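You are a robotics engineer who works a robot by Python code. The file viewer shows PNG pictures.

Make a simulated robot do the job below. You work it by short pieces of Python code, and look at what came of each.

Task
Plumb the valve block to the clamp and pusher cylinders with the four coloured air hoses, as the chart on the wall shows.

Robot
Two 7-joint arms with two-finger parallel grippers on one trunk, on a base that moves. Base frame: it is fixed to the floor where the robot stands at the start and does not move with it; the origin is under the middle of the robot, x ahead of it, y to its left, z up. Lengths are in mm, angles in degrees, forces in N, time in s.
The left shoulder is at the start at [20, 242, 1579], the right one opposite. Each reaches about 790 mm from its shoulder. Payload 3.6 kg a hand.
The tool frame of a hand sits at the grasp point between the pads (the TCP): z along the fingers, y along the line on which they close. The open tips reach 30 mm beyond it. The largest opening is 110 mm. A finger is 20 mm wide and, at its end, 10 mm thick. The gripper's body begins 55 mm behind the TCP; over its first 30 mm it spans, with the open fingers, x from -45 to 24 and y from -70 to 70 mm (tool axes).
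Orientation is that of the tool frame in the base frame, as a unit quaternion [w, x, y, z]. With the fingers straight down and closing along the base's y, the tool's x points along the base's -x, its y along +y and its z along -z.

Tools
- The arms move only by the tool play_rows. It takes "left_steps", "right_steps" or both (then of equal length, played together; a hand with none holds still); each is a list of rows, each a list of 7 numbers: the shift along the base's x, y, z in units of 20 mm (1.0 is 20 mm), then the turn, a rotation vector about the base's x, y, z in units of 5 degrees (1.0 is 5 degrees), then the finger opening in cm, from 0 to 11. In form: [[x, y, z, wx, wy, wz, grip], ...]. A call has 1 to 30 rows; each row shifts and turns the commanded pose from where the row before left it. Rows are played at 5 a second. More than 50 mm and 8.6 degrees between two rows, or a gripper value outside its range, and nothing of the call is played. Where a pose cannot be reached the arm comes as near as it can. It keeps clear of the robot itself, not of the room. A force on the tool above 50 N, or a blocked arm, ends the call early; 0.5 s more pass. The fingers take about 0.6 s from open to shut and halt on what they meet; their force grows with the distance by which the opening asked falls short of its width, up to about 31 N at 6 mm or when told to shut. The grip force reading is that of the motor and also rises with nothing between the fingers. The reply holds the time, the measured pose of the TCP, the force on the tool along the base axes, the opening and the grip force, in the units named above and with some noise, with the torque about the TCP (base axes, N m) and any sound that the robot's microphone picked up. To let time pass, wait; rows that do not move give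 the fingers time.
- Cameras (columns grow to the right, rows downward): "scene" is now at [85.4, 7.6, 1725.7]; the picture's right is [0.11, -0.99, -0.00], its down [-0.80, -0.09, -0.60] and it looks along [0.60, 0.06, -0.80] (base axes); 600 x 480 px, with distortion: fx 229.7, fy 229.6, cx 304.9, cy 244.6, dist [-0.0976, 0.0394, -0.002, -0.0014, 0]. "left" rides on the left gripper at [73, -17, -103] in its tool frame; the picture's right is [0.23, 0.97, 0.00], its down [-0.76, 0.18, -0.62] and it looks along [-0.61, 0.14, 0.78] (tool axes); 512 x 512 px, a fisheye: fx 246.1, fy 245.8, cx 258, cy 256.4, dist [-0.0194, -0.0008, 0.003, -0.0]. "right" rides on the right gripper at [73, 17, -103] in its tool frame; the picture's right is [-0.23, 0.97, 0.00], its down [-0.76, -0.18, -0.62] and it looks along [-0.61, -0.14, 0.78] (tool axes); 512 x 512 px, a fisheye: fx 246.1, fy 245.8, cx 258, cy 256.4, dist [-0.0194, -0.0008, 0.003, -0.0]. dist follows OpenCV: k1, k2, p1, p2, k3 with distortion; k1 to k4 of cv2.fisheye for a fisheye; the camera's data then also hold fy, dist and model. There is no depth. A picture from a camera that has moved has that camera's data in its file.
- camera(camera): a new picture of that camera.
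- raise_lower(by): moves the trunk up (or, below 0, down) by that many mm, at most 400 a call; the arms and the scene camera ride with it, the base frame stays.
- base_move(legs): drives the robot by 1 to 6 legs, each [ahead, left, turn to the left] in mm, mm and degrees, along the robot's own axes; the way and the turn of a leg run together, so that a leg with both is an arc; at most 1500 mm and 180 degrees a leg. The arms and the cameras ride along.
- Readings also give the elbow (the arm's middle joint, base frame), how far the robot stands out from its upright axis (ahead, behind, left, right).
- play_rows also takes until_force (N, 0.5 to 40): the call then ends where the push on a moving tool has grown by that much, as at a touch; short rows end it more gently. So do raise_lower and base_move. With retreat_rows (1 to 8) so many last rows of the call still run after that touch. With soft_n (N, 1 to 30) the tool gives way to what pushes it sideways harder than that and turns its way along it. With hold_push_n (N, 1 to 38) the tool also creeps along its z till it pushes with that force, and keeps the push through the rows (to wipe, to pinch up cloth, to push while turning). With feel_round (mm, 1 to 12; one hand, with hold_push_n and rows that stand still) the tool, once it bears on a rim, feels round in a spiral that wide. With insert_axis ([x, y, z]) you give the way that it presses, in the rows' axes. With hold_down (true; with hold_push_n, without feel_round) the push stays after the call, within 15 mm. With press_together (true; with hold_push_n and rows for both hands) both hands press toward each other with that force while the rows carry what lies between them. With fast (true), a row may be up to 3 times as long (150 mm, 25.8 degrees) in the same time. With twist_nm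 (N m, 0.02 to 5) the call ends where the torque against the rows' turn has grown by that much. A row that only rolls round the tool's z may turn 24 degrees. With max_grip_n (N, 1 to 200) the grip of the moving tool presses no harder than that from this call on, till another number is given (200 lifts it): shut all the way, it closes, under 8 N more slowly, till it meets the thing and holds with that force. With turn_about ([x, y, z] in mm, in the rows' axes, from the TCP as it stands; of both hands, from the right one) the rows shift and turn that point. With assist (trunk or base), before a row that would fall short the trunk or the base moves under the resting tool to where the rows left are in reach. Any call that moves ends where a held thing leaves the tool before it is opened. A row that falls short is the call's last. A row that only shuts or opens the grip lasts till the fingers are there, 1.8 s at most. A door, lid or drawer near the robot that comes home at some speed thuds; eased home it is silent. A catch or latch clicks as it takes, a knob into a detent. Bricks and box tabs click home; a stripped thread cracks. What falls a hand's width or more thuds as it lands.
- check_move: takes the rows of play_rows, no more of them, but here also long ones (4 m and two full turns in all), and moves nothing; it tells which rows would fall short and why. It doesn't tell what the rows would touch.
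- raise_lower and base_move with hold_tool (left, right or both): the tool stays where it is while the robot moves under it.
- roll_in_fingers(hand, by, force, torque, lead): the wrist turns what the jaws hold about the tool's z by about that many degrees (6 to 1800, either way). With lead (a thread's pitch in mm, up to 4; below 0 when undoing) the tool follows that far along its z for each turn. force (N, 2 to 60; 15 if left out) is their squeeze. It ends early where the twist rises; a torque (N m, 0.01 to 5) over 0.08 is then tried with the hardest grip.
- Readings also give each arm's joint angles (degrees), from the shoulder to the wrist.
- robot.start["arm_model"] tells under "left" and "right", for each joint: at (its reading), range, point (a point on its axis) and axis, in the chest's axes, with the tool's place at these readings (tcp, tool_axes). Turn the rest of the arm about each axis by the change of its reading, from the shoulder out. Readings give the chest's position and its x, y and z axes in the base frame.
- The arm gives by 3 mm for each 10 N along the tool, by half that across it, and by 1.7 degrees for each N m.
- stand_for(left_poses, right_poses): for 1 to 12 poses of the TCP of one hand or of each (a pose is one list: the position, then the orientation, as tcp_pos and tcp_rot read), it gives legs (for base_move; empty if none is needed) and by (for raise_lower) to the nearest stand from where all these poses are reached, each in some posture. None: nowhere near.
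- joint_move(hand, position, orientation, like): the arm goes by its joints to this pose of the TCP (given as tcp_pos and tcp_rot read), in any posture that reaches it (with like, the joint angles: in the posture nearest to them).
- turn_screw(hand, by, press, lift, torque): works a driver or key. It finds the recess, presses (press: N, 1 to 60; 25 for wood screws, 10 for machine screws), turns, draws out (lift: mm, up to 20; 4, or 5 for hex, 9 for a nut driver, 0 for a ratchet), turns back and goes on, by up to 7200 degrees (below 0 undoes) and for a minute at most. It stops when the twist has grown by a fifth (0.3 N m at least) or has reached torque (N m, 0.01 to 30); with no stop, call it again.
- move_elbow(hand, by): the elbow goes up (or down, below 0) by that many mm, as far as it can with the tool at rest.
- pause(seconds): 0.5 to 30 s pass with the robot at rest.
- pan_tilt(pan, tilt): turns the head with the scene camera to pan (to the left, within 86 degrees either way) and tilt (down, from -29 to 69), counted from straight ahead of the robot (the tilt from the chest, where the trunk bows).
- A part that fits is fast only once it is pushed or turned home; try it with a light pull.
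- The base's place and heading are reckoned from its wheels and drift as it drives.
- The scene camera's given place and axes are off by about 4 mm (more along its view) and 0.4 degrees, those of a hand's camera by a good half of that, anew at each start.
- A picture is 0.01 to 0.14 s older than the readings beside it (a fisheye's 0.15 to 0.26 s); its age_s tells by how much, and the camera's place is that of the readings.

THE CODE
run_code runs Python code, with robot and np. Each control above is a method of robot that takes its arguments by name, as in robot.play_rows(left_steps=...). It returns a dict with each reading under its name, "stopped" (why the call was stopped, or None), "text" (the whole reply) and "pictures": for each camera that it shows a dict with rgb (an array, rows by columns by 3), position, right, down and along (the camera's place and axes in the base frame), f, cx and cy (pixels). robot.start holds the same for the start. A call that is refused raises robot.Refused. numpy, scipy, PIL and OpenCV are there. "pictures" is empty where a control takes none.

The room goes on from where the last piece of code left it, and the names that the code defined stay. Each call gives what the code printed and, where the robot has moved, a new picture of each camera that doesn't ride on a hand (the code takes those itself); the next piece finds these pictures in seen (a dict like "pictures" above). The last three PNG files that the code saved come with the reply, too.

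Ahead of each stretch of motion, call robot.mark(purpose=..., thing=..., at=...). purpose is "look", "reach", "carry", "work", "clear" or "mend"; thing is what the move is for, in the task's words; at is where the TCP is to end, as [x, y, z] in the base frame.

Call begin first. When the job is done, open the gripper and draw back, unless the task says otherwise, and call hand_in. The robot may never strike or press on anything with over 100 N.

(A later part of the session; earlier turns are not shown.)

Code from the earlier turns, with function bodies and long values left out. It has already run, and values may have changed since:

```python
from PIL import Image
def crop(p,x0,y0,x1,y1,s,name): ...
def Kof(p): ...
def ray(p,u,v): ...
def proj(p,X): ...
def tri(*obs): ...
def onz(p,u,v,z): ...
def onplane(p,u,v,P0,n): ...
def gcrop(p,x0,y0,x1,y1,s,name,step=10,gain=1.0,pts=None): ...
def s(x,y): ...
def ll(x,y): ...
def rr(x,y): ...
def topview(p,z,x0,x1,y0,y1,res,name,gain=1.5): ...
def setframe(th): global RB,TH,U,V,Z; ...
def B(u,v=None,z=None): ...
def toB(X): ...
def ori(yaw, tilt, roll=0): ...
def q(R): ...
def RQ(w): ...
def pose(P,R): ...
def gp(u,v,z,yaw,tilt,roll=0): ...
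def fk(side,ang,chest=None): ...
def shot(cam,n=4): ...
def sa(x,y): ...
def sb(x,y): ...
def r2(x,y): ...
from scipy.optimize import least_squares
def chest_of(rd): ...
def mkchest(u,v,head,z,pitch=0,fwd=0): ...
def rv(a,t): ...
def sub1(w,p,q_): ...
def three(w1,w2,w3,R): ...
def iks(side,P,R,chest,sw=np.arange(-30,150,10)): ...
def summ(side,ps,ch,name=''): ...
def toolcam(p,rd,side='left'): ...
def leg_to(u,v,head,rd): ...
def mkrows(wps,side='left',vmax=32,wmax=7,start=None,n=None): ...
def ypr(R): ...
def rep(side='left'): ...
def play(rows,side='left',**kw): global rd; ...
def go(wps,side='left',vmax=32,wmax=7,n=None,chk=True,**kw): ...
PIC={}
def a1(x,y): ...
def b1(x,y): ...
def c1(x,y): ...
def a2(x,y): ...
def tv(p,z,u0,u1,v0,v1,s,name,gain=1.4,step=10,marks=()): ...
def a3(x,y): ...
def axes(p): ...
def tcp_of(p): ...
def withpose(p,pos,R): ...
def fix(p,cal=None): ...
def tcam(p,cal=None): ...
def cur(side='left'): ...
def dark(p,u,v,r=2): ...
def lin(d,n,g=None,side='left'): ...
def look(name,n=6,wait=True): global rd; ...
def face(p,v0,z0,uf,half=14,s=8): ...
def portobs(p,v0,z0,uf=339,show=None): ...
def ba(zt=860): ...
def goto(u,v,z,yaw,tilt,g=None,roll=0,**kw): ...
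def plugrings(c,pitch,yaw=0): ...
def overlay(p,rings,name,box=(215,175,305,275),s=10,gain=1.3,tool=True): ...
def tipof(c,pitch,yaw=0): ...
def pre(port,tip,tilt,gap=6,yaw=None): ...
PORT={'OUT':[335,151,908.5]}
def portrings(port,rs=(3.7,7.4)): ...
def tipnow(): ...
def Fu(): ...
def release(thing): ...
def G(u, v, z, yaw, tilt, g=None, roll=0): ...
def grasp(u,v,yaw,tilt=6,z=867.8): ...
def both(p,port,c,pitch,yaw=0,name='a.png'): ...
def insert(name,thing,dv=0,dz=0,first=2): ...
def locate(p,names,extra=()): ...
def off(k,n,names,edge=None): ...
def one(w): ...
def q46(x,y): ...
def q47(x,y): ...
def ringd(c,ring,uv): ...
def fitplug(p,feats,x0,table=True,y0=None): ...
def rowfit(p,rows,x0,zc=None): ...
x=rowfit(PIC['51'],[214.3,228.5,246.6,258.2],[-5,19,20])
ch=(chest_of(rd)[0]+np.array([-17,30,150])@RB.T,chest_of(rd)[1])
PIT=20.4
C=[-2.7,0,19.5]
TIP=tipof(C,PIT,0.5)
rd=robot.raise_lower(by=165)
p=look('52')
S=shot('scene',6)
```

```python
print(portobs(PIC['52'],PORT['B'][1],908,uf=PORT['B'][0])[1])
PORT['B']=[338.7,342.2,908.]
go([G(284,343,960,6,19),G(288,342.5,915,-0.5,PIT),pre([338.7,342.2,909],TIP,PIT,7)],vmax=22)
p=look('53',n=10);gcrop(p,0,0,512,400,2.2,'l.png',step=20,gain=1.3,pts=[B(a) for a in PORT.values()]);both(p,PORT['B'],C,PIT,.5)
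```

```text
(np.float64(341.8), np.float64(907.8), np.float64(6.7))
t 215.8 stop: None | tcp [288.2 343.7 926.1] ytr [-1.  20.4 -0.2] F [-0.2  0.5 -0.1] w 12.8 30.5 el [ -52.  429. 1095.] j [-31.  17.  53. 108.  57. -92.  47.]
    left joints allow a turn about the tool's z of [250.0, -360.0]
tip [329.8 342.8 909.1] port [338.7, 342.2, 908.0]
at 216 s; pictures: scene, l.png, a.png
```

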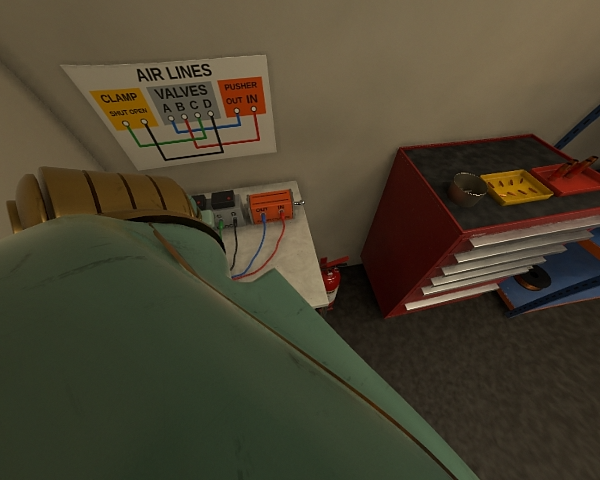

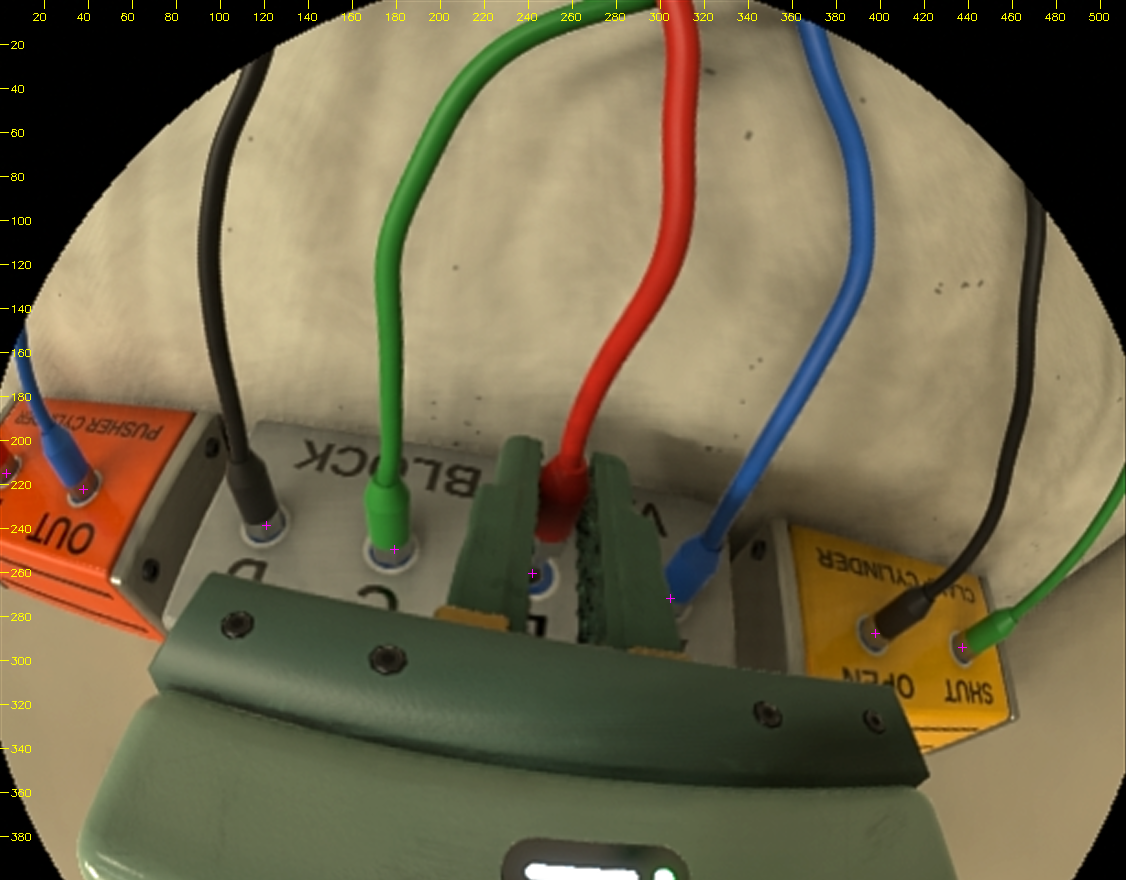

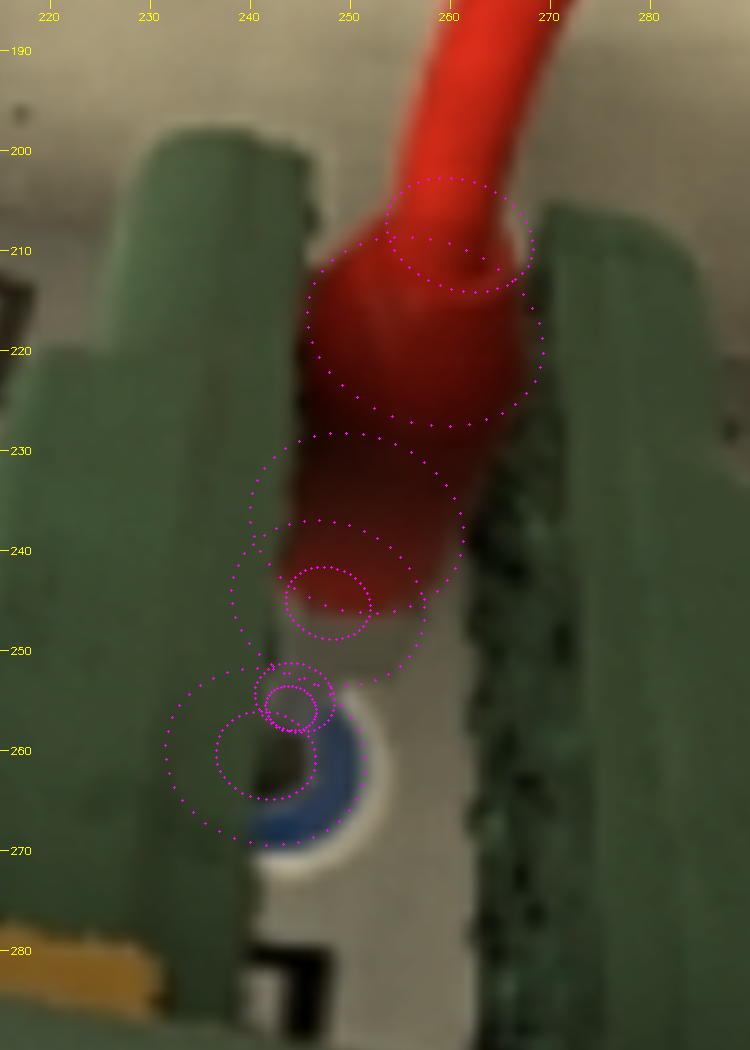

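```python
ok=insert('B','red hose plug into valve B',dv=-0.5,dz=0.3,first=3);print(ok)
p=look('54',wait=False);gcrop(p,215,185,295,295,7,'a.png',gain=1.8)
```

```text
t 218.3 stop: stopped in row 6 (left hand): the force on the tool changed by as much as was asked; the commanded pose now lies on the row's line, as far along as the tool got | tcp [304.9 341.2 926.9] ytr [-0.9 20.3 -0.1] F [-1.1  0.4 -0.5] w 12.8 31.1 el [ -36.  425. 1097.] j [-29.  20.  53. 104.  58. -93.  47.]
    left joints allow a turn about the tool's z of [240.0, -360.0]
    stopped in row 6 (left hand) the force on the tool changed by as much as was asked; the commanded pose now lies on the row's line, as far along as the tool got
tip [346.7 340.3 909.4]
t 220.4 stop: stopped in row 6 (left hand): the force on the tool changed by as much as was asked; the commanded pose now lies on the row's line, as far along as the tool got | tcp [310.1 342.5 926.8] ytr [-0.9 20.2 -0.1] F [-7.4  0.5  2.7] w 12.8 31.2 el [ -31.  426. 1096.] j [-28.  21.  53. 103.  58. -93.  47.]
    left joints allow a turn about the tool's z of [240.0, -360.0]
    heard snap
    stopped in row 6 (left hand) the force on the tool changed by as much as was asked; the commanded pose now lies on the row's line, as far along as the tool got
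tip [351.9 341.5 909.3]
t 221.6 stop: None | tcp [309.7 342.3 927. ] ytr [-1.4 20.7 -0.1] F [ 6.1 -0.1  0.4] w 12.8 31.6 el [ -33.  428. 1094.] j [-29.  20.  53. 104.  57. -92.  46.]
    left joints allow a turn about the tool's z of [240.0, -360.0]
tip [351.6 341.  909.8] pull 6.138954751779788
True
at 222 s; pictures: scene, a.png
```

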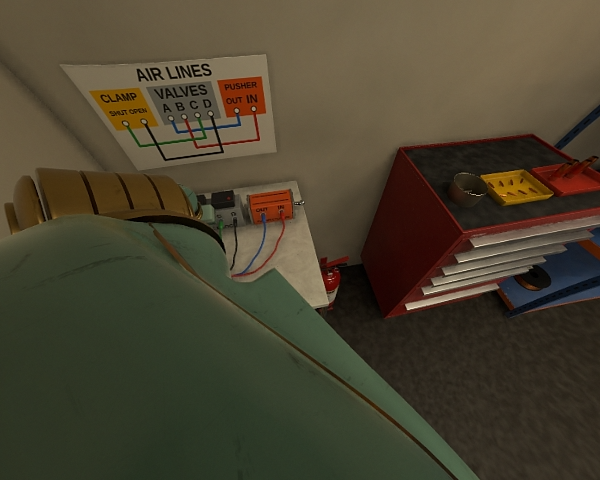

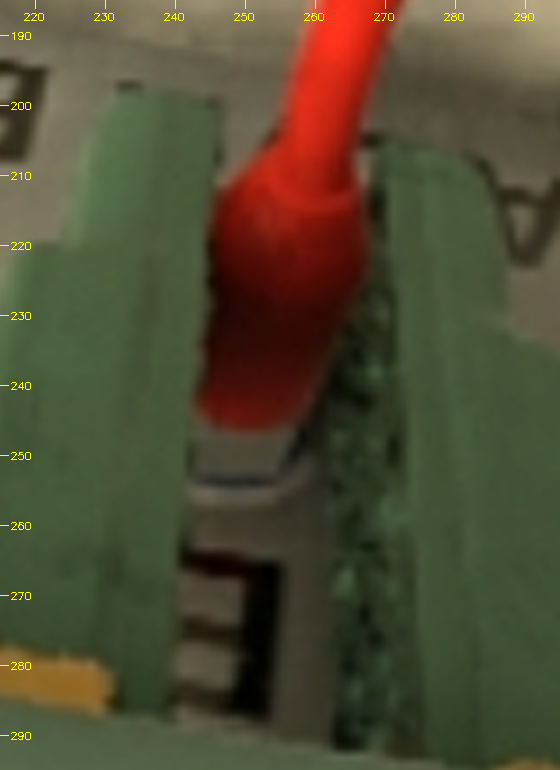

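```python
release('red hose at valve B')
w=G(245,330,1050,-1,20,11);robot.mark(purpose='clear',thing='plumbed valve block',at=w[0].tolist())
go([G(285,340,975,-1,20,4),w])
p=look('55',n=10)
im=Image.fromarray(np.clip(p['rgb']*1.3,0,255).astype(np.uint8)).crop((0,0,512,300)).rotate(180).resize((1408,825),Image.BICUBIC);im.save('a.png')
S=shot('scene',6);gcrop(S,50,45,340,320,3.5,'b.png',gain=1.7,step=50);rep()
```

```text
t 223.2 stop: None | tcp [295.4 343.5 956.7] ytr [-1.2 20.1 -0. ] F [ 0.5  0.1 -0.6] w 26.7 0.0 el [ -39.  438. 1105.] j [-32.  20.  55. 110.  62. -98.  51.]
    left joints allow a turn about the tool's z of [240.0, -360.0]
t 224.7 stop: None | tcp [ 237.9  329.9 1072.4] ytr [-0.7 20.4 -0.2] F [0.  0.2 0.7] w 109.5 0.1 el [ -50.  485. 1148.] j [ -44.   23.   65.  135.   86. -121.   77.]
    left joints allow a turn about the tool's z of [250.0, -90.0]
t 225.2 stop: None | tcp [ 238.5  329.5 1073.2] ytr [-0.7 20.3 -0.2] F [-0.1  0.2 -0.2] w 109.5 0.2 el [ -51.  487. 1147.] j [ -44.   23.   65.  135.   86. -121.   77.]
    left_mean force [-0.21, -0.14, -0.3]
    right_mean force [-0.17, 0.23, 0.48]
at 225 s; pictures: scene, a.png, b.png
```

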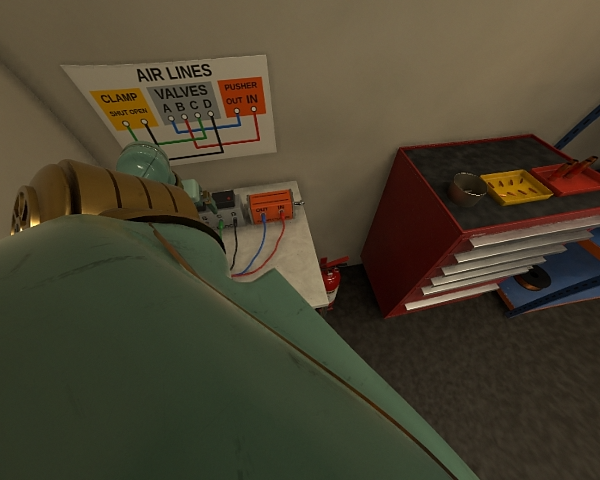

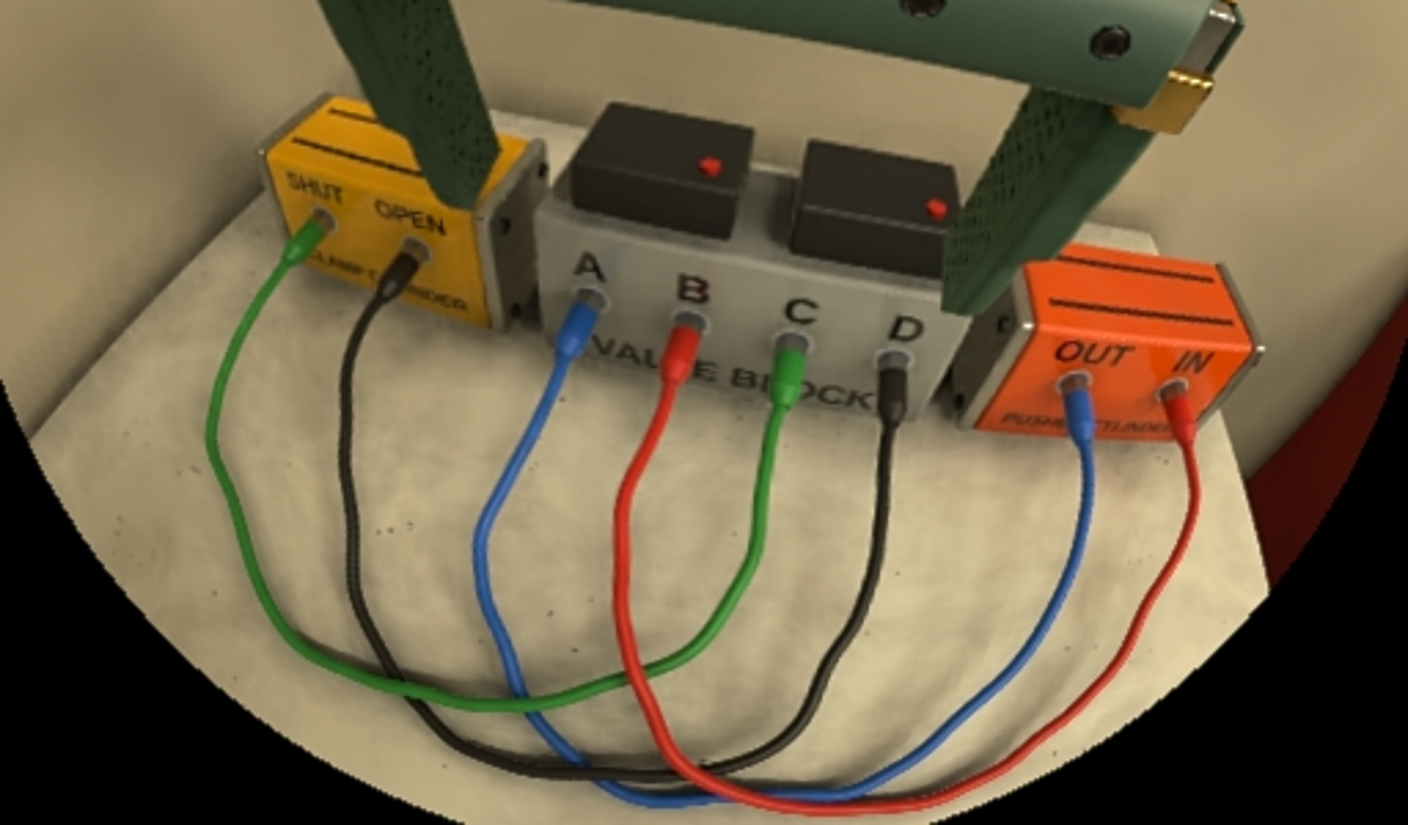

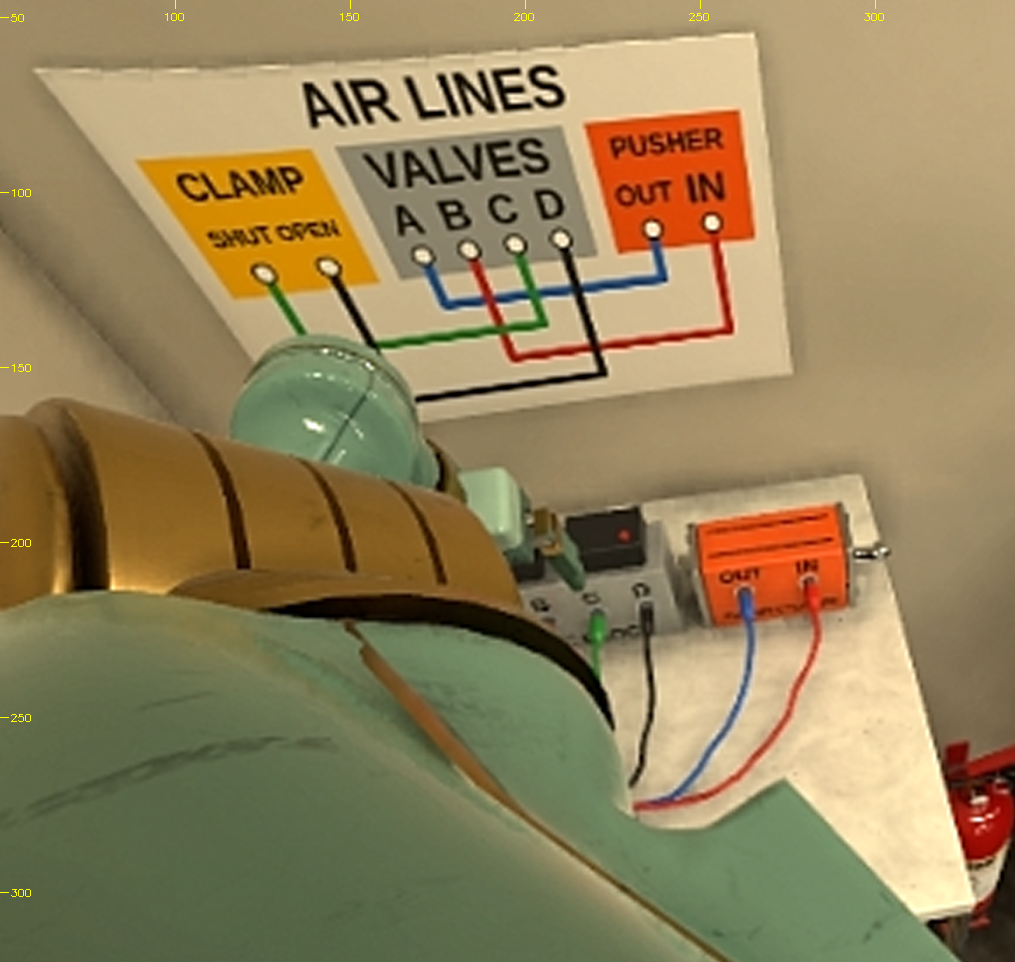

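Request:
hand_in()

```text
Handed in.
```

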